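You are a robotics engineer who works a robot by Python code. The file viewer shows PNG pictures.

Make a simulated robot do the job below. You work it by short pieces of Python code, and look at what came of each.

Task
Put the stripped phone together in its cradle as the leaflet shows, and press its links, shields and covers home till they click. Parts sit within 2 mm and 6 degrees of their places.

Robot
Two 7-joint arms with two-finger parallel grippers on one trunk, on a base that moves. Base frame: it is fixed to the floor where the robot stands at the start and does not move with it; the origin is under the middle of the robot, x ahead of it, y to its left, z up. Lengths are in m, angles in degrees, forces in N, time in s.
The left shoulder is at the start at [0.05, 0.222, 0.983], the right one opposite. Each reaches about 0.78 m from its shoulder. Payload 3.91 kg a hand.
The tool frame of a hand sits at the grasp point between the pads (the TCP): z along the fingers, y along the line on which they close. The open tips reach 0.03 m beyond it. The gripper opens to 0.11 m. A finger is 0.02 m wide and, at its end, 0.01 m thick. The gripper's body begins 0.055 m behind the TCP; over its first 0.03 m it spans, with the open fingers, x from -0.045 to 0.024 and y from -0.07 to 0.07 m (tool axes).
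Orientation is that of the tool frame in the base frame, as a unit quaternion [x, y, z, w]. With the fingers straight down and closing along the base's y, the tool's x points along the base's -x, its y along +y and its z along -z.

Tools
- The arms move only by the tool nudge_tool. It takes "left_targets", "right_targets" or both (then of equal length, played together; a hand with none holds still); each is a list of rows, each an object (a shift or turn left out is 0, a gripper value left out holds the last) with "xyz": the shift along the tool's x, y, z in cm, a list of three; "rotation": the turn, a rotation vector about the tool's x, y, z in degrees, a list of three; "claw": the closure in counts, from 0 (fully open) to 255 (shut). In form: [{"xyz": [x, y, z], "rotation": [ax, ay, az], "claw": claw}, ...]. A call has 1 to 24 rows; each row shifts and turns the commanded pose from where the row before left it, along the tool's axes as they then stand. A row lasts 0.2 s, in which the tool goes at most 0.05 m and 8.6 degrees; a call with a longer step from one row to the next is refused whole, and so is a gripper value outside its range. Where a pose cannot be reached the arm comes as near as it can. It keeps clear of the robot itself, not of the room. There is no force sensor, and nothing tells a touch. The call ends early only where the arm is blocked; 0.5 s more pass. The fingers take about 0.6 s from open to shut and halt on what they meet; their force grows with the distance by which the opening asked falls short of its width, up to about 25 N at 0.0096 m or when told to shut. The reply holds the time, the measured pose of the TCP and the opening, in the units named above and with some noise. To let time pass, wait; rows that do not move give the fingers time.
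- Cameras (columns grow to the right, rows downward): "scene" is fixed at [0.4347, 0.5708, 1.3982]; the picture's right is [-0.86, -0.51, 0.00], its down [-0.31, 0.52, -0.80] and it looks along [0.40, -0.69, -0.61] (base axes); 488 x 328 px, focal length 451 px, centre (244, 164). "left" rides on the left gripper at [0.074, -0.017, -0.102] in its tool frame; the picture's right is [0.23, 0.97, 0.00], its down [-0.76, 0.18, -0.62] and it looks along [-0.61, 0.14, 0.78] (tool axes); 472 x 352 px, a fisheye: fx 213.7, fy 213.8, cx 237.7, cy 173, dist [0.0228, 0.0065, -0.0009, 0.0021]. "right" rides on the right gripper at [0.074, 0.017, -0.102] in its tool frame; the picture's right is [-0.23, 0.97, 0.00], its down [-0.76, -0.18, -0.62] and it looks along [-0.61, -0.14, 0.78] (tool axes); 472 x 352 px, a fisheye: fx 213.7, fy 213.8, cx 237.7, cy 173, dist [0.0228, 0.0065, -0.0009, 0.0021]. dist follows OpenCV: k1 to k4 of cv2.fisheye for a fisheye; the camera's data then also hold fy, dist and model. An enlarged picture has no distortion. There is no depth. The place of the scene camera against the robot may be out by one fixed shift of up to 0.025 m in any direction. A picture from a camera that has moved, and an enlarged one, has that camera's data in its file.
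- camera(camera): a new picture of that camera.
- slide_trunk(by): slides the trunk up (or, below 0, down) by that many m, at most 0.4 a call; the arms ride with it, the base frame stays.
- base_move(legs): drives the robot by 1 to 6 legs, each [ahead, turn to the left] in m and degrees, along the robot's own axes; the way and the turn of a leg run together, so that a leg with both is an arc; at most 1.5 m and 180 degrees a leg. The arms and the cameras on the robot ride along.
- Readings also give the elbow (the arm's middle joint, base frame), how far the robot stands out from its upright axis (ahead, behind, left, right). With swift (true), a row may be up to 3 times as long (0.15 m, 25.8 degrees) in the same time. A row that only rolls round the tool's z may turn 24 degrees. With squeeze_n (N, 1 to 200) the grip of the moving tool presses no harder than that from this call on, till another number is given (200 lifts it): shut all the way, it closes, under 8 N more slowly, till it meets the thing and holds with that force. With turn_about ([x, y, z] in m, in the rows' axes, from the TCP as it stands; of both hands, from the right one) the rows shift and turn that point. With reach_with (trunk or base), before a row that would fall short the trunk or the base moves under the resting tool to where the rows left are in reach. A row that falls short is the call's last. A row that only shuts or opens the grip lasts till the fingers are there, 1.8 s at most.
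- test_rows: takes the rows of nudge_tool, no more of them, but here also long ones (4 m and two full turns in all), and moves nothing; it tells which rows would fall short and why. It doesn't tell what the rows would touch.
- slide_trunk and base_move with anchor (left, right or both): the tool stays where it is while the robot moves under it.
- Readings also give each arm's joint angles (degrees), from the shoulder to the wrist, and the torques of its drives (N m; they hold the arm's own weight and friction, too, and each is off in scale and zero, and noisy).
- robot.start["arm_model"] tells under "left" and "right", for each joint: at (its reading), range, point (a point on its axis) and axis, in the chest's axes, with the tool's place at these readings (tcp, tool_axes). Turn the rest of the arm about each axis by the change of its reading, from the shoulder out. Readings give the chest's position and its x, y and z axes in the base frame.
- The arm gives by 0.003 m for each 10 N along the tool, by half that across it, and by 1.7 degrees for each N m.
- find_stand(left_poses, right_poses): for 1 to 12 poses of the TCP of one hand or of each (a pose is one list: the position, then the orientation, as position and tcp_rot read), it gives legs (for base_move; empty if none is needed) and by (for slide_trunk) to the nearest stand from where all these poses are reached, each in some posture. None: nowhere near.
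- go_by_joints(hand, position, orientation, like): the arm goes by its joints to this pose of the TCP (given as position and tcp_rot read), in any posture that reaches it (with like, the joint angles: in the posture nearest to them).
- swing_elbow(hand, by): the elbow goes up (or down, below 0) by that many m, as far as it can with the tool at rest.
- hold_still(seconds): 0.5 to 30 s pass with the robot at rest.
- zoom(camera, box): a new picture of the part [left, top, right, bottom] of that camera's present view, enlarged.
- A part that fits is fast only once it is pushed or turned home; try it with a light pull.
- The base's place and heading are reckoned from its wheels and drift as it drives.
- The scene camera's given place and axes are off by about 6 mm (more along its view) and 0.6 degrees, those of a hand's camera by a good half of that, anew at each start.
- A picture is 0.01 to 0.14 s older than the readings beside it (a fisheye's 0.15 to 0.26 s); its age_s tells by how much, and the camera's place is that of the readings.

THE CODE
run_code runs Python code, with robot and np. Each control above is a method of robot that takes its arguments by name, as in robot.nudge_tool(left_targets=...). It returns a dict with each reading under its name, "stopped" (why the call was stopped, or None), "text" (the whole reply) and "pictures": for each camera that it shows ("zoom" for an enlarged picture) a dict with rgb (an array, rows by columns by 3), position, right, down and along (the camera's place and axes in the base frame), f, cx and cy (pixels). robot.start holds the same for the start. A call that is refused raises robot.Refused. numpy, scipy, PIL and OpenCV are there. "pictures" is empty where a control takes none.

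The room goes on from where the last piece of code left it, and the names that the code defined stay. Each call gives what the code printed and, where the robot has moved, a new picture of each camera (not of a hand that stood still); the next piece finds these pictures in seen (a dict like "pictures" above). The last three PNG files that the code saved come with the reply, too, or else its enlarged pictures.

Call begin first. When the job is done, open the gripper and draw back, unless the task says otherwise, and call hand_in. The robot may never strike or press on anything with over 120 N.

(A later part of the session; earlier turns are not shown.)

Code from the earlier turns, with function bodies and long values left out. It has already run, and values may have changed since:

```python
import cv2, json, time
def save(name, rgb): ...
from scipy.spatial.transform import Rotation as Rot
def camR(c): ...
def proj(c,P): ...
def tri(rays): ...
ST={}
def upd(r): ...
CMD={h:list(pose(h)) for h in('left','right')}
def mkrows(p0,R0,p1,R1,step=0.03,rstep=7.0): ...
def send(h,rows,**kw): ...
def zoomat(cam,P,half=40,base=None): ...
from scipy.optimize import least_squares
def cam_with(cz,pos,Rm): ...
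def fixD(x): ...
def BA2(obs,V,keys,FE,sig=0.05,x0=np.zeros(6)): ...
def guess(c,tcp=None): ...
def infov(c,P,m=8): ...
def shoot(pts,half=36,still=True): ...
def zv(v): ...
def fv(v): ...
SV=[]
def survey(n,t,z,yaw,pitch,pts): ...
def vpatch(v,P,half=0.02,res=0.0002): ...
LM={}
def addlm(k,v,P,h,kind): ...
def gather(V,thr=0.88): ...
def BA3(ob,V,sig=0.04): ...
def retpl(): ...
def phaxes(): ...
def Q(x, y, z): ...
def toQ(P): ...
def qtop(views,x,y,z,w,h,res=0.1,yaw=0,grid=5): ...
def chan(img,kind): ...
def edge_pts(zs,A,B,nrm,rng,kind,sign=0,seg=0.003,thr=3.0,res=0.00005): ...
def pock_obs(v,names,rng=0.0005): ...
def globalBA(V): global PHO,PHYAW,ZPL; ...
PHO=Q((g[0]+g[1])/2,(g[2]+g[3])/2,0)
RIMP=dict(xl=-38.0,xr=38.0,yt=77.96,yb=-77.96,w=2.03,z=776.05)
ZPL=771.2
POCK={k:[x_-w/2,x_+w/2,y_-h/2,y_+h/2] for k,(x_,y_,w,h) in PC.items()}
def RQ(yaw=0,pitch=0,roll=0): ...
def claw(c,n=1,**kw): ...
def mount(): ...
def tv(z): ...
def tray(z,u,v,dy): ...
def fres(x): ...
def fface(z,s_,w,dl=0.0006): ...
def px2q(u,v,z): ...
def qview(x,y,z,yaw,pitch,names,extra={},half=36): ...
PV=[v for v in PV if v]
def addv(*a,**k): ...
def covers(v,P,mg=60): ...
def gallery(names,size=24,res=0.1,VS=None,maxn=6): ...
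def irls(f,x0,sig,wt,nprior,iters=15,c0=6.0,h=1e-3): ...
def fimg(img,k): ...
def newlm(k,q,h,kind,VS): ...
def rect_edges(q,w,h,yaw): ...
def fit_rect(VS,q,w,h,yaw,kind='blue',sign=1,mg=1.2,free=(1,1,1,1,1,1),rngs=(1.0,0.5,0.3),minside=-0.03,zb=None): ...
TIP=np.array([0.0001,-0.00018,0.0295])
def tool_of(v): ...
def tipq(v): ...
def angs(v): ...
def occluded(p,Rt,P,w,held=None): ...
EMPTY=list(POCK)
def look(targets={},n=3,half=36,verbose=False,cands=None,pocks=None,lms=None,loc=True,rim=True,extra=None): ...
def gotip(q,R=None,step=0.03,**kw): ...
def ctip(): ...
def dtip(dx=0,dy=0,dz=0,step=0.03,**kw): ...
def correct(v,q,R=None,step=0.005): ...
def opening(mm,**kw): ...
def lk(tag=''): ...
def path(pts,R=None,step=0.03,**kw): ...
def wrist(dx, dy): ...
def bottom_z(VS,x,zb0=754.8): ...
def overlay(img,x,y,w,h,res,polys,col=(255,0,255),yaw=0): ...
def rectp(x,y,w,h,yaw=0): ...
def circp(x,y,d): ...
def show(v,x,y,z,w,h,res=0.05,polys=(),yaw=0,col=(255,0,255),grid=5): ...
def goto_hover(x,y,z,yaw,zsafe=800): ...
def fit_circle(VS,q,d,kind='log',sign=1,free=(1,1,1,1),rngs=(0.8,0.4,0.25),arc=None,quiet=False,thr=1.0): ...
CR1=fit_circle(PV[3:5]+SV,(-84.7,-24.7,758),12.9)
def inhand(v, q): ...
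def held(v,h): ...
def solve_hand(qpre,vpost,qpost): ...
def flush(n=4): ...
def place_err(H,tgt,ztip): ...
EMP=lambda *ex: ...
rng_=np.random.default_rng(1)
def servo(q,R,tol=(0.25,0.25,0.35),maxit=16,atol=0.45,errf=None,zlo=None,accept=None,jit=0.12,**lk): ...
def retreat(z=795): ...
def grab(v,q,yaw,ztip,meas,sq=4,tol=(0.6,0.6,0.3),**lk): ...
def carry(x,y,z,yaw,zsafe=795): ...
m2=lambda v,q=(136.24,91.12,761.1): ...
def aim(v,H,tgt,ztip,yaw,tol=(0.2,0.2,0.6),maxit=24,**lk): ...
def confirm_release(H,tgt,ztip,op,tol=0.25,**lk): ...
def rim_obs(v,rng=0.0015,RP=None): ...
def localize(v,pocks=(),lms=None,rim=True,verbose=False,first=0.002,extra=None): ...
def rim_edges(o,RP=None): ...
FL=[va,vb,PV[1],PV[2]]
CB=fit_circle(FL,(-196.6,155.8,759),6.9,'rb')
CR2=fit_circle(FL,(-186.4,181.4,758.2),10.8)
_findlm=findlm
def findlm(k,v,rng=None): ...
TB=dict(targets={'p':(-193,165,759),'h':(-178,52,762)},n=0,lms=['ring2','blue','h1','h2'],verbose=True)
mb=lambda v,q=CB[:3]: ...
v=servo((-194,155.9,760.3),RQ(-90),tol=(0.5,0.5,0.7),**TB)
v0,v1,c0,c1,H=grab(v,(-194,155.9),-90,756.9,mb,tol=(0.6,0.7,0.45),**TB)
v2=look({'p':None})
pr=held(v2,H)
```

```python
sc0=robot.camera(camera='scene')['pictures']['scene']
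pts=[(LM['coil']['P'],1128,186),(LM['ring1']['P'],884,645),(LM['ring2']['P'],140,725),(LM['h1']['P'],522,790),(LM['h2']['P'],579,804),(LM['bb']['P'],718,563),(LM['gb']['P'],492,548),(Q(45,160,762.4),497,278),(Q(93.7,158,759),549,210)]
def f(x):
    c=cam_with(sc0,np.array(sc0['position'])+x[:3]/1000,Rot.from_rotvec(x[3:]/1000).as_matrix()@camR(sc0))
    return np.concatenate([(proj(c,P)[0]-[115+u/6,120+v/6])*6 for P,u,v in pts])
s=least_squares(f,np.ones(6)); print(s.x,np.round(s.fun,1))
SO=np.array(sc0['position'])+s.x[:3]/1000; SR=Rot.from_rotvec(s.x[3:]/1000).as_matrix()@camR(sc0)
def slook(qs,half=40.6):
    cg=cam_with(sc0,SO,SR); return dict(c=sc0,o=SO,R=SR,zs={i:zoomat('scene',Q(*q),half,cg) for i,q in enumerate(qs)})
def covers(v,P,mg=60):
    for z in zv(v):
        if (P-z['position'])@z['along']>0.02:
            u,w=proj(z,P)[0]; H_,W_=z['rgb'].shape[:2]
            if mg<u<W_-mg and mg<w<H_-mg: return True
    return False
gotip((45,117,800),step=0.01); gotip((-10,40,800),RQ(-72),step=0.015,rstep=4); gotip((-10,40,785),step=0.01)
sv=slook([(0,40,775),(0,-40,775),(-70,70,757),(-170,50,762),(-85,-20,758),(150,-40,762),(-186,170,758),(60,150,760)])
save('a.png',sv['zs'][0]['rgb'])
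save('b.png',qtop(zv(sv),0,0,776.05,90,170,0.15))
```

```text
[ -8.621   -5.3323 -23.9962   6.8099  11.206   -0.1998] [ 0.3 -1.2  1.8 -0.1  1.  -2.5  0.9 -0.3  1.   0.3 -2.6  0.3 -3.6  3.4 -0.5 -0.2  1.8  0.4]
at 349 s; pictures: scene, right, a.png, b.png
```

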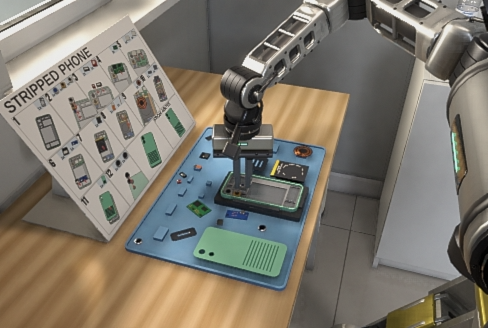

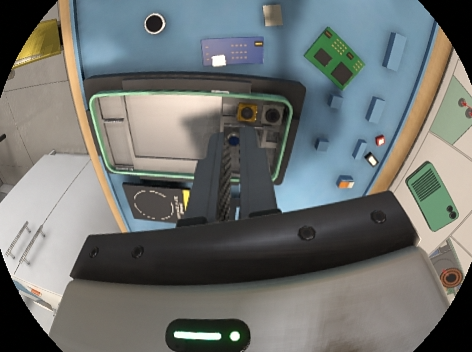

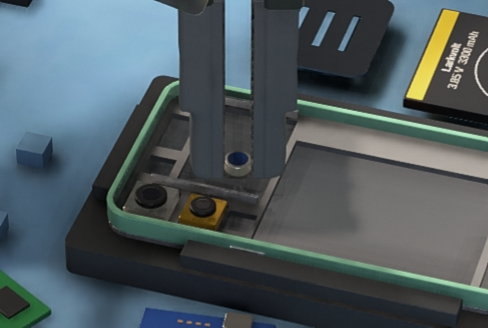

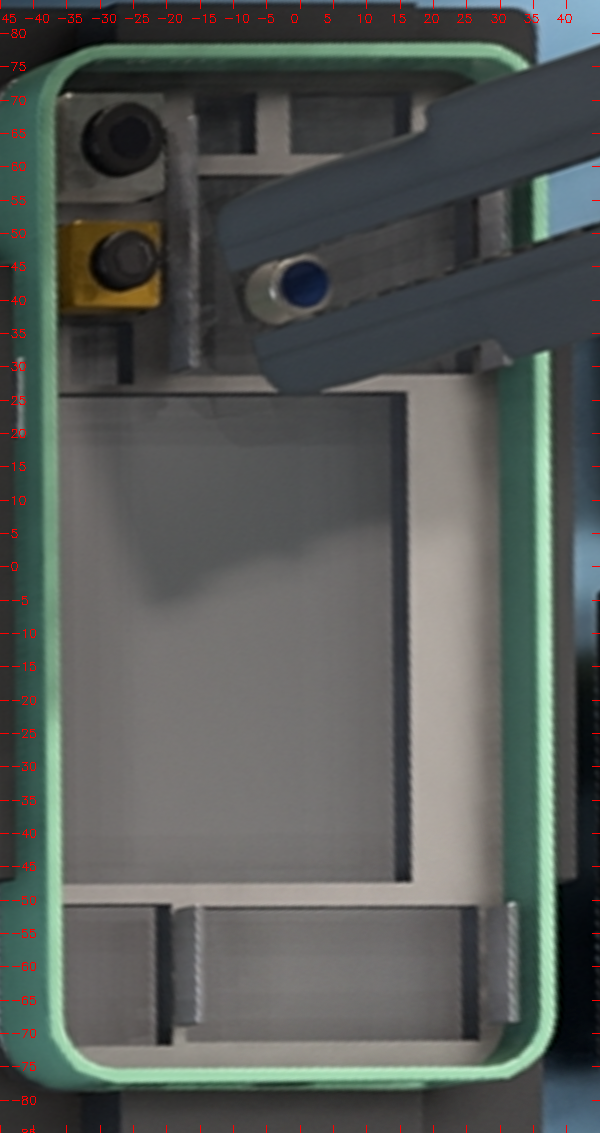

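```python
def localize(v,pocks=(),lms=None,rim=True,verbose=False,first=0.002,extra=None):
    pri=v.get('prior')
    if pri: og,Rg,sp,sr,tp=pri
    else: (og,Rg),sp,sr=guess(v['c'],v['pose'][0]),0.6,np.array([0.04,0.04,0.07])
    rt,up=phaxes(); AX=np.array([rt,up])
    for it,rng in enumerate((first,0.0007,0.0004) if not pri else (first,0.001,0.0007)):
        L=[];Pn=[]
        if not pri: p,Rt=tool_of(v); tp=p+Rt@TIP
        if rim:
            for o in rim_obs(v,rng): L.append((o[2],o[8],RIMP['z'],o[4],o[0]))
        if extra: L+=extra(v,rng)
        if it>0:
            for nm,j,ax,sg,d,s,g in pock_obs(v,pocks,min(rng,0.0005)): L.append((ax,POCK[nm][j],ZPL,d,nm+str(j)))
        for k in (LM if lms is None else lms):
            r=findlm(k,v,20 if it==0 else 8)
            if r and r[1]>(0.88 if not pri else 0.75): Pn.append((LM[k]['P'],r[0],k))
        nms=[l[4] for l in L]; wt=np.array([min(1,np.sqrt(4/nms.count(n))) for n in nms]); near=lambda X:1/np.sqrt(0.4+(np.linalg.norm((X-tp)[...,:2],axis=-1)/0.06)**2)
        if L:
            A=np.array([l[0] for l in L]);Vv=np.array([l[1] for l in L]);Zz=np.array([l[2] for l in L])/1000;D=np.array([l[3] for l in L])
            dd=D@v['R'].T; wt=wt*near(v['o']+dd*((Zz-v['o'][2])/dd[:,2])[:,None])
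        wp=np.repeat([near(P) for P,_,_ in Pn],3)
        def res(x,full=True):
            o=og+x[:3]/1000; R=Rot.from_rotvec(x[3:]/1000).as_matrix()@Rg; ee=np.zeros(0); e=np.zeros(0)
            if L:
                dd=D@R.T; X=o+dd*((Zz-o[2])/dd[:,2])[:,None]; ee=np.einsum('ij,ij->i',X-PHO,AX[A])*1000-Vv
            if Pn: e=np.concatenate([np.cross(P-o,R@d)*1000 for P,d,_ in Pn])
            if not full: return ee,e
            return np.r_[ee,e,x[:3]/sp,np.degrees(x[3:]/1000)/sr]
        x0=np.r_[v['o']-og,Rot.from_matrix(v['R']@Rg.T).as_rotvec()]*1000
        x,cov=irls(res,x0,np.r_[np.full(len(L),0.1),np.full(3*len(Pn),0.07)],np.r_[wt,wp],6,c0=20 if it==0 else 4)
        v['o']=og+x[:3]/1000; v['R']=Rot.from_rotvec(x[3:]/1000).as_matrix()@Rg
    ee,e=res(x,False); r_=tp-v['o']; J=np.hstack([np.eye(3),-np.array([[0,-r_[2],r_[1]],[r_[2],0,-r_[0]],[-r_[1],r_[0],0]])]); B=np.array([rt,up,[0,0,1]])@J
    v['sd']=np.sqrt(np.diag(B@cov@B.T))
    v['info']='shift %s edges %s lm %s'%(np.round(x[:3],2),' '.join('%s:%d/%.2f'%(n,nms.count(n),np.median(ee[np.array(nms)==n])) for n in sorted(set(nms))),{k:round(float(np.linalg.norm(e[3*i:3*i+3])),2) for i,(_,_,k) in enumerate(Pn)})
    if verbose: print(v['info'])
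    return v
sv['prior']=(SO,SR,5.0,0.5,Q(0,20,775))
localize(sv,pocks=EMPTY,lms=['gb','bb','txt','groove','link','coil','ring1','ring2','spk'],verbose=True); SO,SR=sv['o'],sv['R']
gotip((-10,40,795),step=0.01); gotip((-10,40,795),RQ(-160),rstep=5); gotip((-10,40,795),RQ(-252),rstep=5); gotip((-10,40,783),step=0.01)
v2=look({'p':None},lms=[],verbose=True); pr=held(v2,H); c2=mb(v2,pr)
s2=slook([pr]); cs=fit_circle([s2],pr,6.93,'rb',free=(1,1,0,0),rngs=(2,1,0.6))
P,e=tri([(v2['o'],(Q(*c2[:3])-v2['o'])/np.linalg.norm(Q(*c2[:3])-v2['o'])),(s2['o'],(Q(*cs[:3])-s2['o'])/np.linalg.norm(Q(*cs[:3])-s2['o']))])
H2=inhand(v2,toQ(P)); print(toQ(P),np.array(e)*1000,(H2-TIP)*1000)
save('a.png',np.hstack([show(vv,*toQ(P),24,24,polys=[circp(*toQ(P)[:2],6.93)]) for vv in (v2,s2)]))
save('b.png',cv2.resize(s2['zs'][0]['rgb'][110:220,170:320],None,fx=6,fy=6,interpolation=cv2.INTER_CUBIC))
```

```text
shift [-1.39  1.8  -1.25] edges b:17/-0.02 bat1:24/-0.09 bat2:17/0.02 bat3:12/-0.12 blue1:2/-0.03 ear0:2/0.12 ear1:2/-0.08 ear2:2/0.09 l:39/0.07 main2:9/0.03 main3:6/-0.10 r:35/0.25 red0:1/0.21 red1:2/-0.14 red2:2/0.08 spk2:4/0.02 spk3:5/-0.02 sub1:6/0.03 sub2:14/0.07 sub3:14/0.03 t:17/0.17 lm {'gb': 0.34, 'bb': 0.1, 'txt': 0.43, 'groove': 0.35, 'link': 0.89, 'coil': 0.69, 'ring1': 0.33, 'ring2': 0.3, 'spk': 0.87}
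shift [ 0.56 -0.61  0.52] edges bat1:13/0.06 bat2:4/0.04 bat3:8/0.00 blue0:1/-0.09 blue1:1/-0.13 blue3:2/0.09 ear1:2/-0.11 ear2:4/-0.05 ear3:4/-0.03 l:2/0.00 main1:8/0.23 r:39/0.02 sub1:1/0.14 sub2:3/0.08 t:6/0.01 lm {}
tip [ -9.73  38.21 781.52] ang [107.74   0.01  -0.16] off [ 0.27 -1.79 -1.48] sd [0.04 0.03 0.07] w 8.9
x -7.03 y 38.96 z 784.74 d 6.93 sd [0.03 0.04 0.   0.  ] 23 med 0.019
x -7.92 y 38.82 z 784.74 d 6.93 sd [0.04 0.04 0.   0.  ] 24 med 0.069
[ -7.3338  38.9714 784.2249] [0.0327 0.0327] [ 2.5095  0.0025 -2.7025]
at 359 s; pictures: scene, right, a.png, b.png
```

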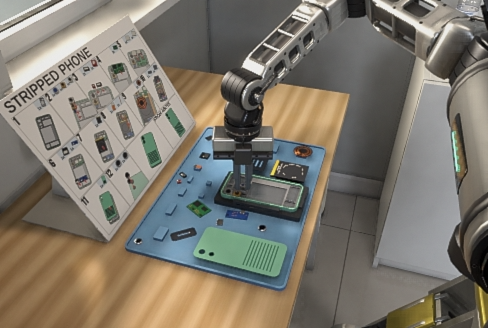

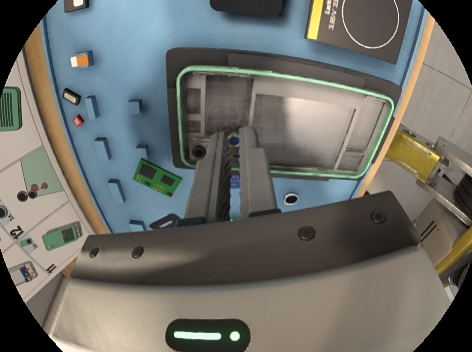

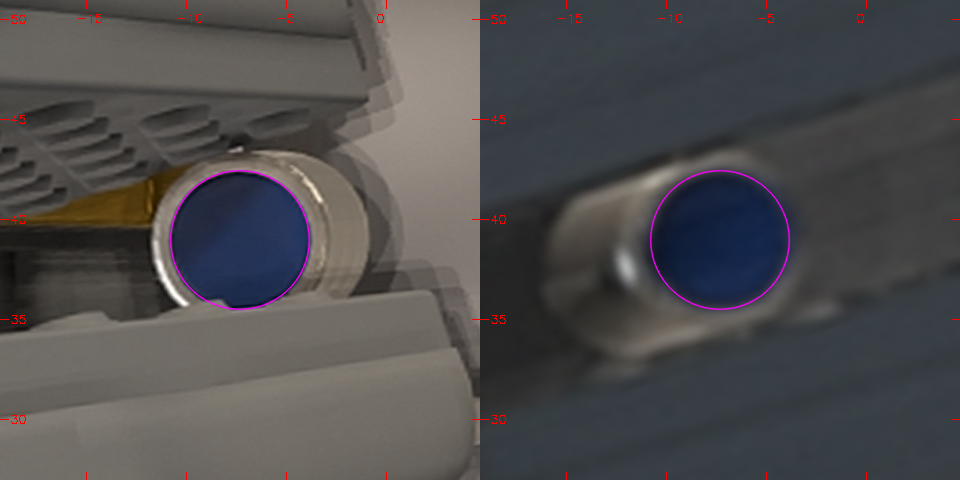

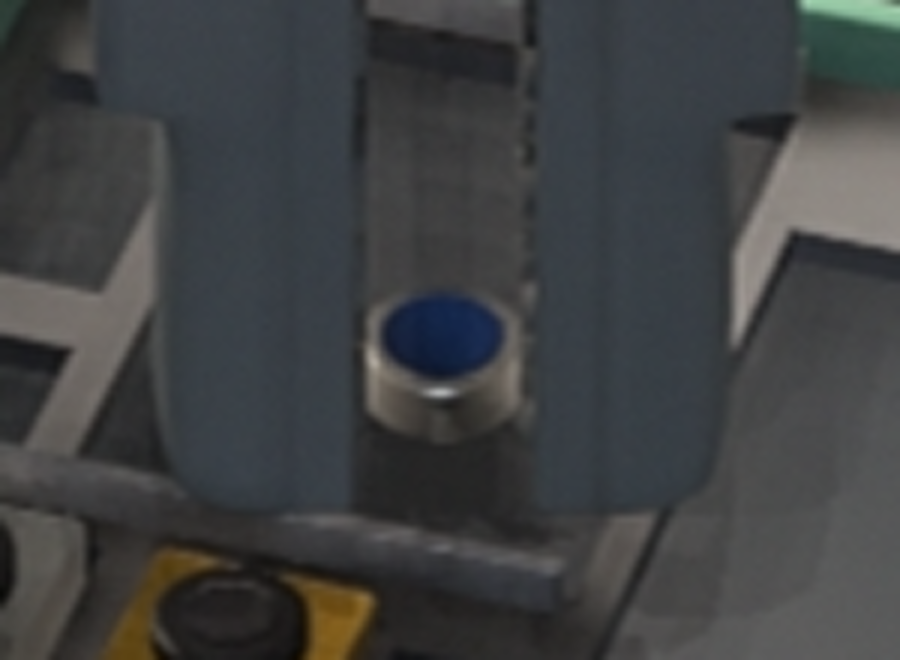

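```python
def tri2(v,qh,s,qs):
    a=Q(*qh[:3])-v['o']; b=Q(*qs[:3])-s['o']
    P,e=tri([(v['o'],a/np.linalg.norm(a)),(s['o'],b/np.linalg.norm(b))]); return toQ(P),e[0]*2000
H=H2
TG=dict(targets={'p':None,'a':(25,50,773),'b':(25,5,773),'c':(-30,-10,773)},n=0,pocks=EMP('blue'),lms=[])
v=aim(v2,H,(-24,33.25),776.9,108,tol=(0.17,0.17,0.55),**TG)
pr=held(v,H); c2=mb(v,pr); s2=slook([pr]); cs=fit_circle([s2],pr,6.93,'rb',free=(1,1,0,0),rngs=(1,0.6)); print(tri2(v,c2,s2,cs)); print(v['info'])
save('a.png',np.hstack([show(v,-24,33.25,771.2,24,24,polys=[rectp(-24,33.25,9.5,9.5)]),show(v,-24,33.25,pr[2]-4.4,24,24,polys=[rectp(-24,33.25,9.5,9.5)]),show(s2,-24,33.25,pr[2]-4.4,24,24,polys=[rectp(-24,33.25,9.5,9.5)])]))
```

```text
tip [-25.77  32.63 778.01] ang [107.74  -0.04  -0.21] off [ 0.9  -1.65 -0.86] sd [0.04 0.04 0.1 ] w 8.9
tip [-26.71  32.36 777.03] ang [107.69  -0.02  -0.22] off [ 0.59 -1.79 -0.73] sd [0.04 0.04 0.1 ] w 8.9
tip [-26.69  32.31 777.09] ang [108.27   0.03  -0.14] off [ 0.36 -1.95 -0.56] sd [0.04 0.04 0.1 ] w 8.9
tip [-26.04  32.59 776.55] ang [107.7   -0.02   0.35] off [ 0.88 -1.75 -1.01] sd [0.04 0.04 0.1 ] w 8.8
tip [-26.06  32.56 776.57] ang [108.27   0.01   0.37] off [ 1.11 -1.68 -1.23] sd [0.04 0.04 0.1 ] w 8.9
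tip [-27.    32.23 776.59] ang [108.27   0.01  -0.06] off [ 0.25 -1.98 -1.28] sd [0.04 0.04 0.1 ] w 8.9
tip [-27.02  32.23 776.59] ang [108.27   0.01  -0.06] off [-0.14 -2.12 -1.35] sd [0.04 0.04 0.1 ] w 8.9
tip [-26.11  31.86 776.48] ang [108.31  -0.06  -0.06] off [ 0.65 -2.53 -1.52] sd [0.05 0.61 0.12] w 8.9
tip [-26.39  33.49 777.61] ang [108.25  -0.03  -0.12] off [ 0.65 -1.1  -0.49] sd [0.04 0.04 0.1 ] w 8.9
tip [-26.43  33.52 776.5 ] ang [108.24  -0.04  -0.12] off [ 0.49 -0.56 -1.21] sd [0.04 0.04 0.1 ] w 8.9
tip [-26.39  32.86 777.43] ang [107.78  -0.07  -0.1 ] off [ 0.51 -1.06 -0.67] sd [0.04 0.04 0.1 ] w 8.9
tip [-26.42  32.85 776.46] ang [107.77  -0.02  -0.19] off [ 0.52 -1.1  -1.37] sd [0.04 0.04 0.1 ] w 8.9
tip [-26.39  32.85 776.48] ang [107.76  -0.02  -0.19] off [ 0.49 -1.04 -1.69] sd [0.04 0.04 0.1 ] w 8.9
tip [-26.42  32.87 777.4 ] ang [107.72  -0.05   0.37] off [ 0.39 -0.94 -0.82] sd [0.04 0.04 0.1 ] w 8.9
tip [-26.42  32.62 777.49] ang [107.68  -0.03  -0.17] off [ 0.4  -1.04 -0.4 ] sd [0.04 0.08 0.11] w 8.9
tip [-26.45  32.82 776.48] ang [107.75  -0.01  -0.18] off [ 0.45 -0.79 -1.26] sd [0.04 0.04 0.1 ] w 8.9
tip [-26.22  32.12 776.54] ang [108.09   0.22   0.15] off [ 0.65 -1.22 -1.47] sd [0.04 0.04 0.1 ] w 8.9
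tip [-26.26  33.09 777.41] ang [108.05   0.36   0.17] off [ 0.66 -0.47 -0.71] sd [0.04 0.04 0.11] w 8.9
tip [-26.25  32.1  776.61] ang [108.11   0.27   0.18] off [ 0.68 -1.16 -1.18] sd [0.04 0.04 0.1 ] w 8.9
tip [-26.23  32.12 776.6 ] ang [108.1    0.28   0.18] off [ 0.72 -1.45 -1.49] sd [0.04 0.04 0.1 ] w 8.9
tip [-27.2   31.8  776.56] ang [108.08   0.38   0.23] off [-0.22 -1.8  -1.55] sd [0.04 0.04 0.1 ] w 8.9
tip [-26.18  32.38 776.76] ang [108.12   0.35   0.19] off [ 0.41 -1.41 -1.36] sd [0.04 0.04 0.11] w 8.9
tip [-26.22  32.38 776.78] ang [108.15   0.35   0.19] off [ 0.68 -1.29 -1.34] sd [0.04 0.05 0.11] w 8.9
  ok after 22 e [ 0.15 -0.09 -0.12] a [ 0.39  0.01 -0.15]
x -23.84 y 33.13 z 779.50 d 6.93 sd [0.03 0.04 0.   0.  ] 23 med 0.021
x -24.65 y 32.76 z 779.50 d 6.93 sd [0.04 0.05 0.   0.  ] 24 med 0.094
(array([-24.1053,  33.0231, 778.9852]), np.float64(0.1777023540505161))
shift [-0.31  0.04  0.03] edges bat1:17/0.14 bat3:2/0.04 ear0:2/-0.18 ear1:2/-0.08 ear3:5/-0.21 l:18/0.00 main1:5/0.04 r:27/0.06 lm {}
at 406 s; pictures: scene, right, a.png
```

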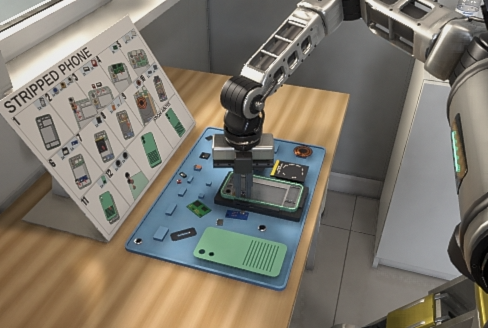

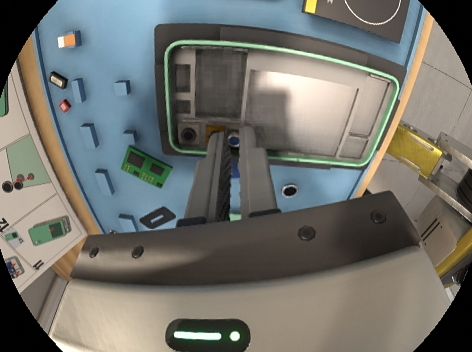

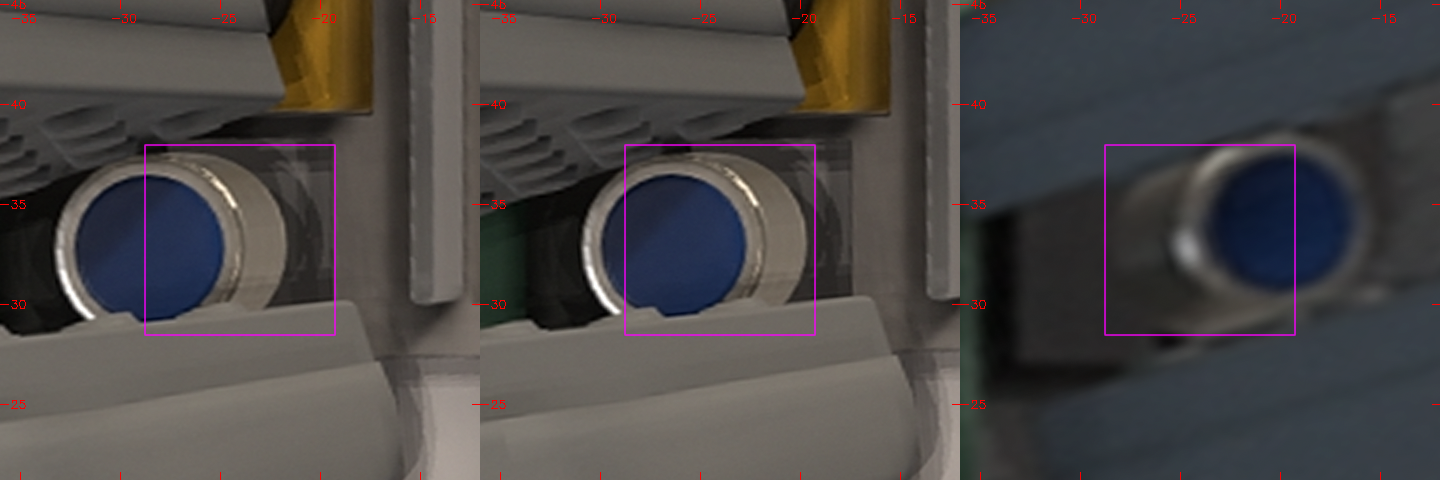

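```python
def scene_obs(sv):
    L=[(o[2],o[8],RIMP['z'],o[4],o[0]) for o in rim_obs(sv,0.001)]
    L+=[(ax,POCK[nm][j],ZPL,d,nm+str(j)) for nm,j,ax,sg,d,s,g in pock_obs(sv,['bat','sub','spk','main','ear','red'],0.0006)]
    Pn=[(LM[k]['P'],r[0],k) for k in ['gb','bb','txt','groove','link','coil','ring1','ring2','spk'] for r in [findlm(k,sv,15)] if r and r[1]>0.75]
    return L,Pn
L,Pn=scene_obs(sv); rt,up=phaxes(); AX=np.array([rt,up])
A=np.array([l[0] for l in L]);Vv=np.array([l[1] for l in L]);Zz=np.array([l[2] for l in L])/1000;D=np.array([l[3] for l in L]); nms=[l[4] for l in L]
for fs in (1e-3,50):
    def res(x,full=True):
        o=SO+x[:3]/1000; R=Rot.from_rotvec(x[3:6]/1000).as_matrix()@SR; k=np.array([1+x[6]/1000,1+x[6]/1000+x[7]/1000,1])
        dd=(D*k)@R.T; X=o+dd*((Zz-o[2])/dd[:,2])[:,None]; ee=np.einsum('ij,ij->i',X-PHO,AX[A])*1000-Vv
        e=np.concatenate([np.cross(P-o,R@(d*k))*1000 for P,d,_ in Pn])
        return np.r_[ee,e,x[:3]/50,x[3:6]/50,x[6]/fs,x[7]/fs] if full else (ee,e)
    x,cov=irls(res,np.zeros(8),np.r_[np.full(len(L),0.15),np.full(3*len(Pn),0.1)],np.r_[[min(1,np.sqrt(3/nms.count(n))) for n in nms],np.ones(3*len(Pn))],8,iters=25,c0=60)
    ee,e=res(x,False); print(np.round(x,2),np.round(np.sqrt(np.diag(cov)),2)); print(' '.join('%s:%.2f'%(n,np.median(ee[np.array(nms)==n])) for n in sorted(set(nms))),{k:np.round(e[3*i:3*i+3],2).tolist() for i,(_,_,k) in enumerate(Pn)})
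TG=dict(targets={'p':None,'a':(15,62,773),'a2':(25,28,773),'b':(5,-45,773),'c':(-30,-10,773)},n=0,pocks=EMPTY,lms=[])
v=look(verbose=True,**TG); print(place_err(H,(-24,33.25),777)(v))
```

```text
[-2.05 -2.49  1.26  2.13  0.23  3.67  0.   -0.  ] [0.44 0.34 0.49 0.5  0.55 0.34 0.   0.  ]
b:0.00 bat1:-0.17 bat2:0.04 bat3:-0.12 ear0:-0.17 ear1:-0.43 ear2:0.12 l:0.12 main2:0.04 main3:-0.09 r:0.13 red0:0.04 red1:-0.42 red2:0.07 spk2:-0.03 spk3:-0.09 sub1:0.10 sub2:0.12 sub3:0.09 t:0.17 {'gb': [-0.14, 0.04, -0.12], 'bb': [-0.07, 0.08, -0.1], 'txt': [-0.02, 0.02, -0.04], 'groove': [0.0, 0.11, -0.09], 'link': [-0.29, -0.08, -0.15], 'coil': [0.1, 0.06, -0.03], 'ring1': [0.11, -0.06, 0.1], 'ring2': [0.03, -0.05, 0.05], 'spk': [-0.13, -0.03, -0.07]}
[-0.89 -4.38 -0.19  2.29  0.41  3.7   3.02  0.23] [2.1  3.69 1.79 2.16 1.15 0.34 4.28 3.11]
b:0.00 bat1:-0.18 bat2:0.04 bat3:-0.11 ear0:-0.19 ear1:-0.45 ear2:0.12 l:0.12 main2:0.04 main3:-0.09 r:0.12 red0:0.01 red1:-0.45 red2:0.08 spk2:-0.03 spk3:-0.08 sub1:0.10 sub2:0.12 sub3:0.09 t:0.18 {'gb': [-0.12, 0.04, -0.11], 'bb': [-0.05, 0.08, -0.1], 'txt': [-0.02, 0.03, -0.05], 'groove': [-0.02, 0.1, -0.08], 'link': [-0.26, -0.09, -0.11], 'coil': [0.08, 0.08, -0.07], 'ring1': [0.11, -0.06, 0.1], 'ring2': [0.01, -0.04, 0.03], 'spk': [-0.11, -0.05, -0.03]}
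shift [-0.68 -0.02 -0.32] edges b:10/-0.00 bat1:14/0.03 bat2:16/-0.05 bat3:10/0.02 blue1:2/0.02 ear0:2/-0.08 ear1:2/-0.03 ear2:5/-0.02 ear3:5/0.02 l:18/0.06 main1:6/-0.08 r:20/-0.03 red1:2/-0.03 red2:2/-0.03 red3:2/0.01 spk2:3/-0.07 spk3:3/-0.00 sub1:5/0.08 sub2:12/-0.05 sub3:4/0.01 t:11/0.05 lm {}
tip [-26.29  32.15 776.46] ang [108.05   0.33   0.18] off [ 0.61 -1.52 -1.67] sd [0.03 0.03 0.05] w 8.9
[ 0.0769 -0.3212 -0.5437]
at 406 s; pictures: scene, 1675_zoom.png, 1676_zoom.png, 1677_zoom.png
```

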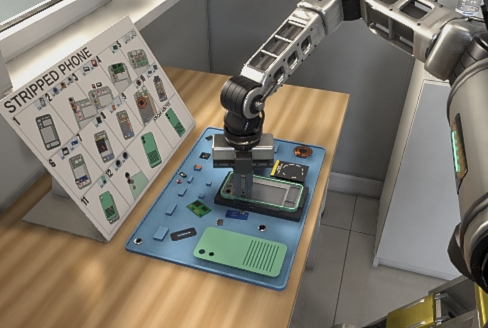

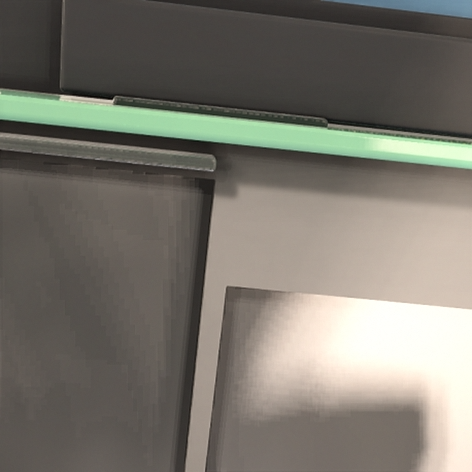

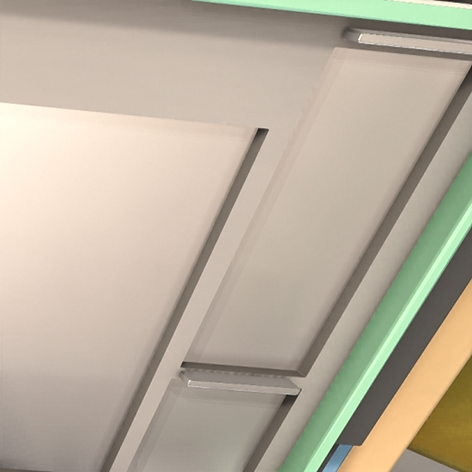

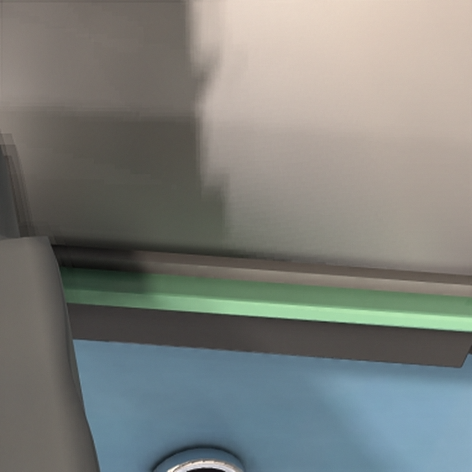

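```python
fs=1e-3
x,cov=irls(res,np.zeros(8),np.r_[np.full(len(L),0.15),np.full(3*len(Pn),0.1)],np.r_[[min(1,np.sqrt(3/nms.count(n))) for n in nms],np.ones(3*len(Pn))],8,iters=25,c0=60)
SO,SR=SO+x[:3]/1000,Rot.from_rotvec(x[3:6]/1000).as_matrix()@SR
pr=held(v,H); c2=mb(v,pr); s2=slook([pr]); cs=fit_circle([s2],pr,6.93,'rb',free=(1,1,0,0),rngs=(1,0.6)); q,e=tri2(v,c2,s2,cs); print(q,e,(inhand(v,q)-TIP)*1000)
H=(H+inhand(v,q))/2
TG=dict(targets={'p':None,'a':(15,62,773),'b':(5,-45,773),'c':(-30,-10,773)},n=0,pocks=EMPTY,lms=[])
v=aim(v,H,(-24,33.25),777.0,108,tol=(0.17,0.17,0.6),jit=0.35,atol=0.9,**TG); print(v['info'])
```

```text
x -23.91 y 32.90 z 779.17 d 6.93 sd [0.03 0.04 0.   0.  ] 23 med 0.022
x -24.15 y 32.77 z 779.17 d 6.93 sd [0.04 0.04 0.   0.  ] 24 med 0.065
[-23.9865  32.8587 779.0138] 0.06534799420244333 [ 2.426   0.0477 -2.5433]
tip [-26.18  32.09 778.01] ang [107.99   0.38   0.08] off [ 0.77 -1.94 -1.16] sd [0.03 0.03 0.06] w 8.9
tip [-26.56  33.03 777.9 ] ang [108.06  -0.19   0.14] off [ 0.55 -1.41 -0.26] sd [0.03 0.02 0.06] w 8.9
tip [-25.28  32.39 776.93] ang [108.05  -0.16   0.16] off [ 1.67 -1.64 -0.53] sd [0.03 0.03 0.06] w 8.9
tip [-26.23  32.11 776.88] ang [108.02  -0.16   0.17] off [ 1.36 -2.09 -0.79] sd [0.03 0.03 0.06] w 8.9
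tip [-26.23  32.11 776.84] ang [108.09  -0.19  -0.31] off [ 1.25 -2.28 -0.88] sd [0.03 0.03 0.06] w 8.9
tip [-26.48  33.06 776.9 ] ang [107.72  -0.12   0.02] off [ 1.04 -1.45 -0.86] sd [0.03 0.03 0.06] w 8.9
tip [-26.53  33.   776.93] ang [107.75  -0.21  -0.53] off [ 0.9  -1.15 -0.84] sd [0.03 0.03 0.06] w 8.9
tip [-26.18  32.07 776.96] ang [108.25   0.3   -0.02] off [ 1.21 -2.02 -0.82] sd [0.03 0.03 0.06] w 8.9
tip [-26.54  33.09 777.06] ang [107.88  -0.02  -0.44] off [ 0.96 -1.3  -0.72] sd [0.03 0.03 0.06] w 8.9
tip [-26.35  32.19 776.89] ang [107.9   -0.05   0.23] off [ 1.08 -1.83 -0.8 ] sd [0.03 0.03 0.06] w 8.9
tip [-26.64  33.12 776.97] ang [107.86   0.05   0.14] off [ 0.91 -1.22 -0.84] sd [0.03 0.02 0.06] w 8.9
tip [-26.37  32.2  776.87] ang [107.87   0.04   0.22] off [ 0.99 -1.8  -0.96] sd [0.03 0.03 0.06] w 8.9
tip [-26.43  32.8  777.04] ang [107.86  -0.01   0.16] off [ 0.96 -1.44 -0.84] sd [0.03 0.02 0.06] w 8.9
tip [-26.47  32.79 777.03] ang [107.88  -0.01   0.16] off [ 0.87 -1.16 -0.79] sd [0.03 0.02 0.06] w 8.9
tip [-26.51  32.88 776.99] ang [108.27  -0.33  -0.09] off [ 0.79 -1.04 -0.83] sd [0.03 0.02 0.06] w 8.9
tip [-26.87  32.68 777.37] ang [108.24  -0.33  -0.12] off [ 0.42 -1.19 -0.46] sd [0.03 0.02 0.06] w 8.9
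tip [-26.79  32.68 777.48] ang [107.69  -0.24  -0.17] off [ 0.29 -1.15 -0.19] sd [0.03 0.03 0.06] w 8.9
tip [-26.51  31.72 777.5 ] ang [107.73   0.15  -0.15] off [ 0.51 -2.1  -0.07] sd [0.03 0.03 0.06] w 8.9
tip [-26.82  32.68 777.5 ] ang [107.75   0.1   -0.16] off [ 0.21 -1.46  0.03] sd [0.03 0.03 0.06] w 8.9
tip [-26.8   32.68 777.49] ang [107.75   0.1   -0.16] off [ 0.05 -1.21  0.13] sd [0.03 0.03 0.06] w 8.9
tip [-26.65  32.08 777.34] ang [107.72  -0.29  -0.11] off [ 0.09 -1.74  0.11] sd [0.03 0.03 0.06] w 8.9
tip [-26.64  32.07 777.4 ] ang [108.22  -0.38  -0.17] off [ 0.04 -1.96  0.25] sd [0.03 0.03 0.06] w 8.9
tip [-26.63  32.04 776.45] ang [108.27   0.09  -0.11] off [-0.05 -2.09 -0.56] sd [0.03 0.03 0.06] w 8.9
tip [-26.67  32.07 777.38] ang [108.22   0.16  -0.12] off [-0.2  -2.2   0.12] sd [0.03 0.03 0.06] w 8.9
  NOT reached [-0.32 -0.44  0.38]
shift [-0.03 -0.54 -0.24] edges b:9/-0.01 bat1:7/0.03 bat2:16/-0.06 bat3:4/0.05 blue1:2/0.01 ear0:2/-0.10 ear1:2/-0.04 ear2:5/-0.05 ear3:5/-0.32 l:19/0.07 main1:1/-0.10 r:12/-0.03 red1:2/-0.06 red2:1/-0.05 red3:2/-0.00 spk2:2/-0.08 spk3:3/-0.02 sub1:5/0.06 sub2:12/-0.06 sub3:4/0.00 t:10/0.04 lm {}
at 452 s; pictures: scene, 1869_zoom.png, 1870_zoom.png, 1871_zoom.png
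```

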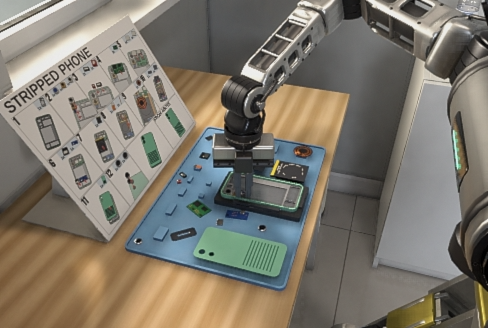

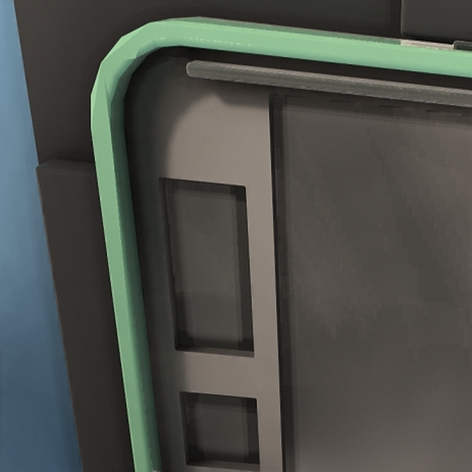

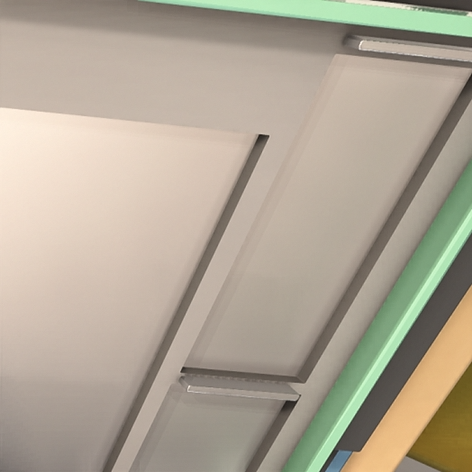

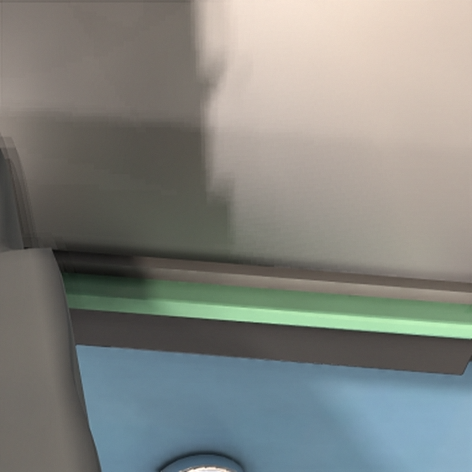

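```python
dtip(dz=3,step=0.003)
def lk2(tag):
    flush(); print('%-8s'%tag,end=' '); v=look(**TG); print('      ',ST['right_joint angles'],ST['chest position'],ST['right_elbow']); return v
lk2('start')
for b in (0.005,0.005,-0.005,-0.005,-0.005,-0.005):
    r=upd(robot.swing_elbow(hand='right',by=b)); lk2('elb%+.3f'%b)
c=ctip(); R0=CMD['right'][1]
for a in (1,2,0,-1,-2,0):
    gotip(c,R0*Rot.from_euler('y',a,degrees=True)); lk2('pitch%d'%a)
```

```text
start    tip [-26.75  32.46 779.83] ang [108.24   0.17  -0.14] off [-0.27 -1.81 -0.43] sd [0.03 0.03 0.06] w 8.9
       [102.2, 42.6, -122.3, 108.2, -88.8, 64.5, 135.0] [0.3177, 0.0765, 1.0845] [0.6838, -0.2575, 1.1236]
elb+0.005 tip [-26.77  32.48 779.85] ang [108.24   0.17  -0.14] off [-0.3  -1.79 -0.41] sd [0.03 0.03 0.06] w 8.9
       [102.2, 42.6, -122.3, 108.2, -88.8, 64.5, 135.0] [0.3177, 0.0765, 1.0845] [0.6838, -0.2575, 1.1236]
elb+0.005 tip [-26.76  32.47 779.84] ang [108.24   0.17  -0.14] off [-0.29 -1.8  -0.42] sd [0.03 0.03 0.06] w 8.9
       [102.2, 42.6, -122.3, 108.2, -88.8, 64.5, 135.0] [0.3177, 0.0765, 1.0845] [0.6838, -0.2575, 1.1236]
elb-0.005 tip [-26.76  32.48 779.84] ang [108.23   0.17  -0.14] off [-0.29 -1.79 -0.42] sd [0.03 0.03 0.06] w 8.9
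       [102.2, 42.6, -122.3, 108.2, -88.8, 64.5, 135.0] [0.3177, 0.0765, 1.0845] [0.6838, -0.2575, 1.1236]
elb-0.005 tip [-26.74  32.46 779.9 ] ang [108.24   0.17  -0.12] off [-0.27 -1.81 -0.37] sd [0.03 0.03 0.06] w 8.9
       [102.2, 42.6, -122.3, 108.2, -88.8, 64.5, 135.0] [0.3177, 0.0765, 1.0845] [0.6838, -0.2575, 1.1236]
elb-0.005 tip [-26.74  32.46 779.9 ] ang [108.24   0.17  -0.12] off [-0.27 -1.81 -0.36] sd [0.03 0.03 0.06] w 8.9
       [102.2, 42.6, -122.3, 108.2, -88.8, 64.5, 135.0] [0.3177, 0.0765, 1.0845] [0.6838, -0.2575, 1.1236]
elb-0.005 tip [-26.77  32.48 779.84] ang [108.24   0.17  -0.14] off [-0.29 -1.79 -0.42] sd [0.03 0.03 0.06] w 8.9
       [102.2, 42.6, -122.3, 108.2, -88.8, 64.5, 135.0] [0.3177, 0.0765, 1.0845] [0.6838, -0.2575, 1.1236]
pitch1   tip [-25.82  32.76 779.88] ang [108.27   0.65  -0.11] off [ 0.65 -1.51 -0.38] sd [0.03 0.03 0.06] w 8.9
       [102.3, 42.4, -122.5, 108.2, -89.2, 64.7, 135.3] [0.3177, 0.0765, 1.0845] [0.6851, -0.2566, 1.1236]
pitch2   tip [-25.85  32.8  779.84] ang [108.22   1.67  -0.1 ] off [ 0.62 -1.47 -0.42] sd [0.03 0.03 0.06] w 8.9
       [102.4, 41.8, -122.7, 108.4, -89.8, 65.2, 136.3] [0.3177, 0.0765, 1.0845] [0.6875, -0.2539, 1.1221]
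pitch0   tip [-26.76  32.47 779.99] ang [108.22   0.01  -0.15] off [-0.29 -1.8  -0.27] sd [0.03 0.03 0.06] w 8.9
       [102.0, 42.7, -122.2, 108.1, -88.7, 64.5, 134.8] [0.3177, 0.0765, 1.0845] [0.6796, -0.2591, 1.1189]
pitch-1  tip [-25.86  32.75 779.89] ang [108.28  -0.97  -0.14] off [ 0.61 -1.52 -0.37] sd [0.03 0.02 0.06] w 8.9
       [101.8, 43.5, -121.9, 107.9, -88.0, 64.1, 133.5] [0.3177, 0.0765, 1.0845] [0.6833, -0.2623, 1.118]
pitch-2  tip [-25.85  32.78 779.83] ang [108.24  -1.97  -0.1 ] off [ 0.62 -1.49 -0.43] sd [0.03 0.02 0.06] w 8.9
       [101.6, 44.1, -121.6, 107.6, -87.4, 63.7, 132.5] [0.3177, 0.0765, 1.0845] [0.6808, -0.2663, 1.1211]
pitch0   tip [-25.66  32.86 779.71] ang [108.24  -0.39  -0.13] off [ 0.81 -1.41 -0.55] sd [0.03 0.02 0.06] w 8.9
       [101.9, 43.1, -122.0, 108.0, -88.6, 64.4, 134.3] [0.3177, 0.0765, 1.0845] [0.6828, -0.2608, 1.1235]
at 476 s; pictures: scene, 1974_zoom.png, 1975_zoom.png, 1976_zoom.png
```

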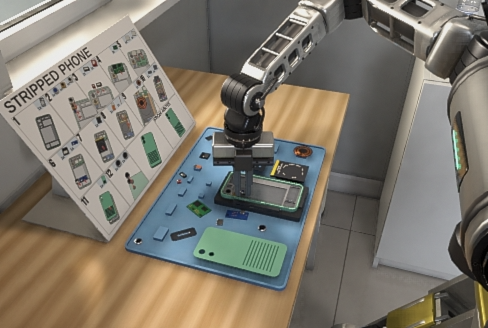

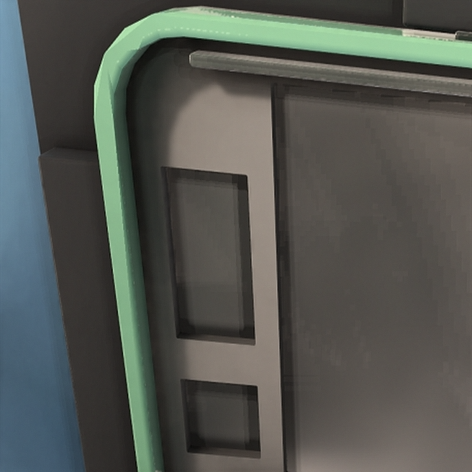

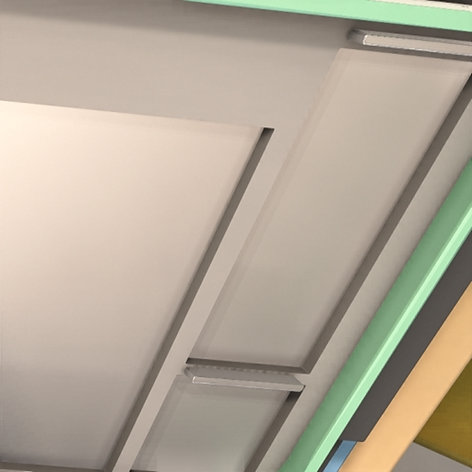

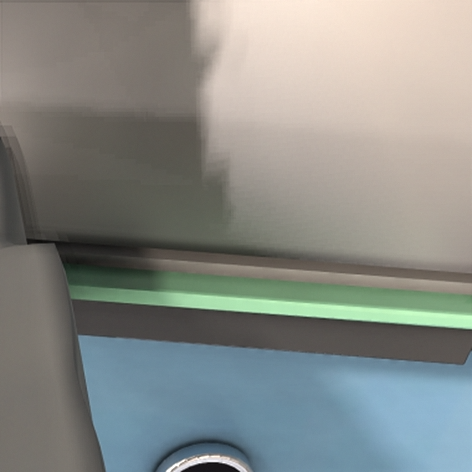

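```python
_a=np.radians(18); LB=np.array([[np.cos(_a),-np.sin(_a),0],[np.sin(_a),np.cos(_a),0],[0,0,1]])*0.99
def hop(q,R,h=5.0):
    p0,R0=CMD['right']; c=ctip(); w=rng_.uniform(-1,1,2)*HOPW
    pts=[(c+[0,0,h*0.6],R0),(np.array(q)+[w[0],w[1],h+rng_.uniform(0,2)],R),(np.array(q)+[0,0,h*0.6],R),(np.array(q)+[0,0,1.2],R),(np.array(q),R)]
    rows=[]
    for qq,RR in pts:
        p=Q(*qq)-RR.apply(TIP); rows+=mkrows(p0,R0,p,RR,0.004); p0,R0=p,RR
    return send('right',rows)
HOPW=1.5
def servo(q,R,tol=(0.25,0.25,0.35),maxit=24,atol=0.6,errf=None,zlo=None,accept=None,jit=0.0,hoph=5.0,**lk):
    q=np.array(q,float); offs=[]; roffs=[]; tol=np.array(tol); steps=0
    good=lambda e: np.all(np.abs(e[:2])<=tol[:2]) and -(tol[2] if zlo is None else zlo)<=e[2]<=tol[2]
    for it in range(maxit):
        flush(2); v=look(**lk)
        e=(v['tip']-q) if errf is None else errf(v)
        Rm=Rot.from_matrix(tool_of(v)[1]); a=np.degrees((R*Rm.inv()).as_rotvec())
        aok=np.linalg.norm(a)<=atol and (accept is None or accept(v,e,a))
        v['e']=e; v['ok']=bool(good(e) and aok)
        if v['ok']: print('  ok after',it,'e',np.round(e,2),'a',np.round(a,2)); return v
        if it==maxit-1: break
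        offs.append(v['ctip']-e); m=np.mean(offs[-10:],0)
        roffs.append((CMD['right'][1]*Rm.inv()).as_rotvec()); Rn=Rot.from_rotvec(np.mean(roffs[-10:],0))*R
        k=np.round(np.linalg.solve(LB,e)); r=e-LB@k
        if aok and good(r) and steps<2: gotip(v['ctip']-LB@k,step=0.002); steps+=1
        elif it==0 and np.abs(e).max()>0.9: gotip(m,Rn,step=0.002)
        else: hop(m,Rot.from_rotvec(np.radians(rng_.uniform(-1,1,3)*jit))*Rn,hoph); steps=0
    print('  NOT reached',np.round(e,2)); return v
v=look(**TG)
v=aim(v,H,(-24,33.25),777.0,108,tol=(0.18,0.18,0.6),**TG); print(v['info'])
```

```text
tip [-25.63  32.87 779.71] ang [108.24  -0.39  -0.13] off [ 0.84 -1.41 -0.55] sd [0.03 0.02 0.06] w 8.9
tip [-26.9   32.46 777.44] ang [108.22  -0.38  -0.14] off [ 0.31 -1.45 -0.61] sd [0.03 0.03 0.06] w 8.9
tip [-25.46  32.87 777.35] ang [108.2    0.17  -0.12] off [ 1.22 -1.08 -0.26] sd [0.03 0.03 0.06] w 8.9
tip [-26.9   32.45 777.31] ang [108.19   0.19  -0.1 ] off [ 0.72 -1.19 -0.3 ] sd [0.03 0.03 0.06] w 8.9
tip [-26.85  32.42 776.92] ang [108.19   0.19  -0.11] off [ 0.26 -1.33 -0.46] sd [0.03 0.03 0.06] w 8.9
tip [-27.15  32.09 776.67] ang [108.19   0.13  -0.18] off [-0.17 -1.68 -0.73] sd [0.03 0.03 0.05] w 8.9
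tip [-26.17  32.37 776.76] ang [108.18   0.16  -0.18] off [-0.13 -1.71 -0.64] sd [0.03 0.03 0.05] w 8.9
tip [-26.52  32.64 777.21] ang [107.88   0.1    0.11] off [ 0.2  -1.28 -0.29] sd [0.03 0.03 0.06] w 8.9
  ok after 6 e [-0.17  0.13  0.21] a [ 0.14 -0.04  0.12]
shift [-0.15 -0.03 -0.26] edges b:9/0.01 bat1:6/0.06 bat2:16/-0.04 bat3:3/0.04 blue1:2/0.02 ear0:2/-0.05 ear1:2/-0.02 ear2:5/-0.02 ear3:5/-0.30 l:18/0.01 main1:3/-0.14 r:10/-0.02 red1:2/-0.00 red2:2/-0.02 red3:2/0.00 spk2:3/-0.09 spk3:3/-0.02 sub1:4/0.09 sub2:11/-0.02 sub3:4/0.02 t:11/0.03 lm {}
at 491 s; pictures: scene, 2037_zoom.png, 2038_zoom.png, 2039_zoom.png
```

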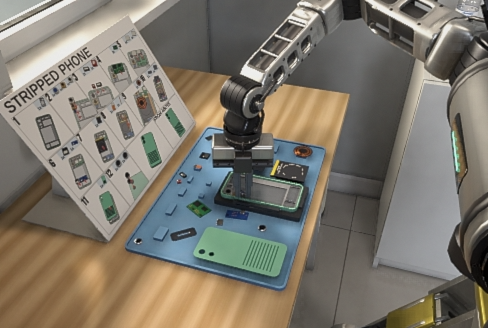

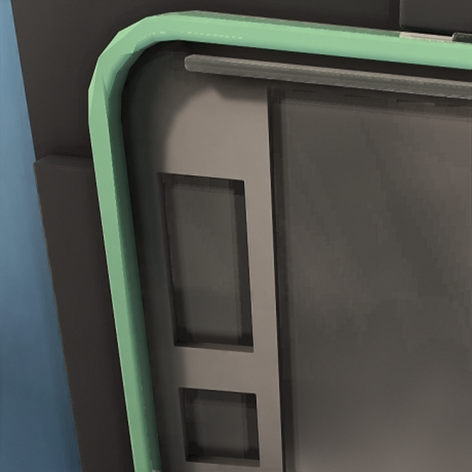

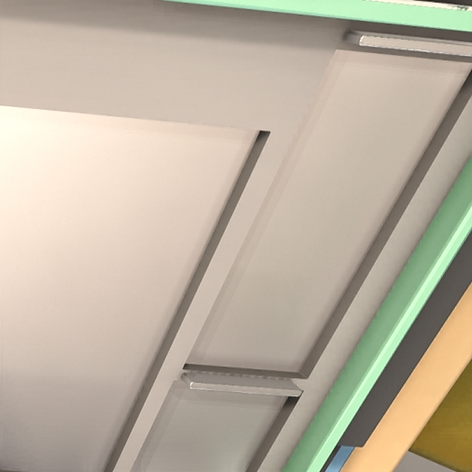

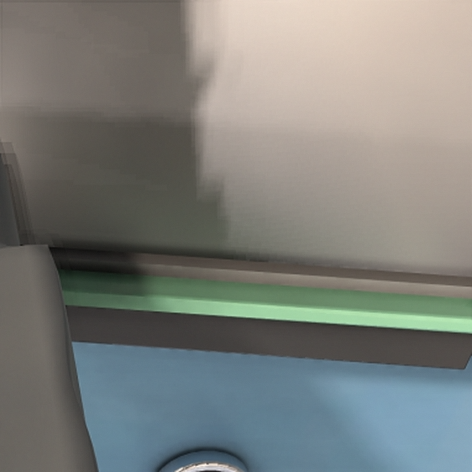

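```python
opening(13)
v=look(**TG); c3=fit_circle([v],(-24,33.25,773.6),6.93,'rb',free=(1,1,0,0),rngs=(1.5,0.6,0.3))
retreat(790); s2=slook([(-24,40,773)]); cs=fit_circle([s2],(-24,33.25,773.6),6.93,'rb',free=(1,1,0,0),rngs=(1.5,0.6)); print(tri2(v,c3,s2,cs))
save('a.png',np.hstack([show(v,-24,33.25,771.2,24,24,polys=[rectp(-24,33.25,9.5,9.5)]),show(v,-24,33.25,773.6,24,24,polys=[rectp(-24,33.25,9.5,9.5)]),show(s2,-24,33.25,773.6,24,24,polys=[rectp(-24,33.25,9.5,9.5)])]))
```

```text
tip [-26.51  32.65 777.18] ang [107.89   0.1    0.12] off [ 0.21 -1.27 -0.32] sd [0.03 0.02 0.05] w 13.6
x -24.03 y 33.40 z 773.60 d 6.93 sd [0.03 0.03 0.   0.  ] 24 med 0.009
x -24.74 y 33.19 z 773.60 d 6.93 sd [0.04 0.04 0.   0.  ] 24 med 0.064
(array([-24.2639,  33.3669, 773.1502]), np.float64(0.04366610336144775))
at 493 s; pictures: scene, right, a.png
```

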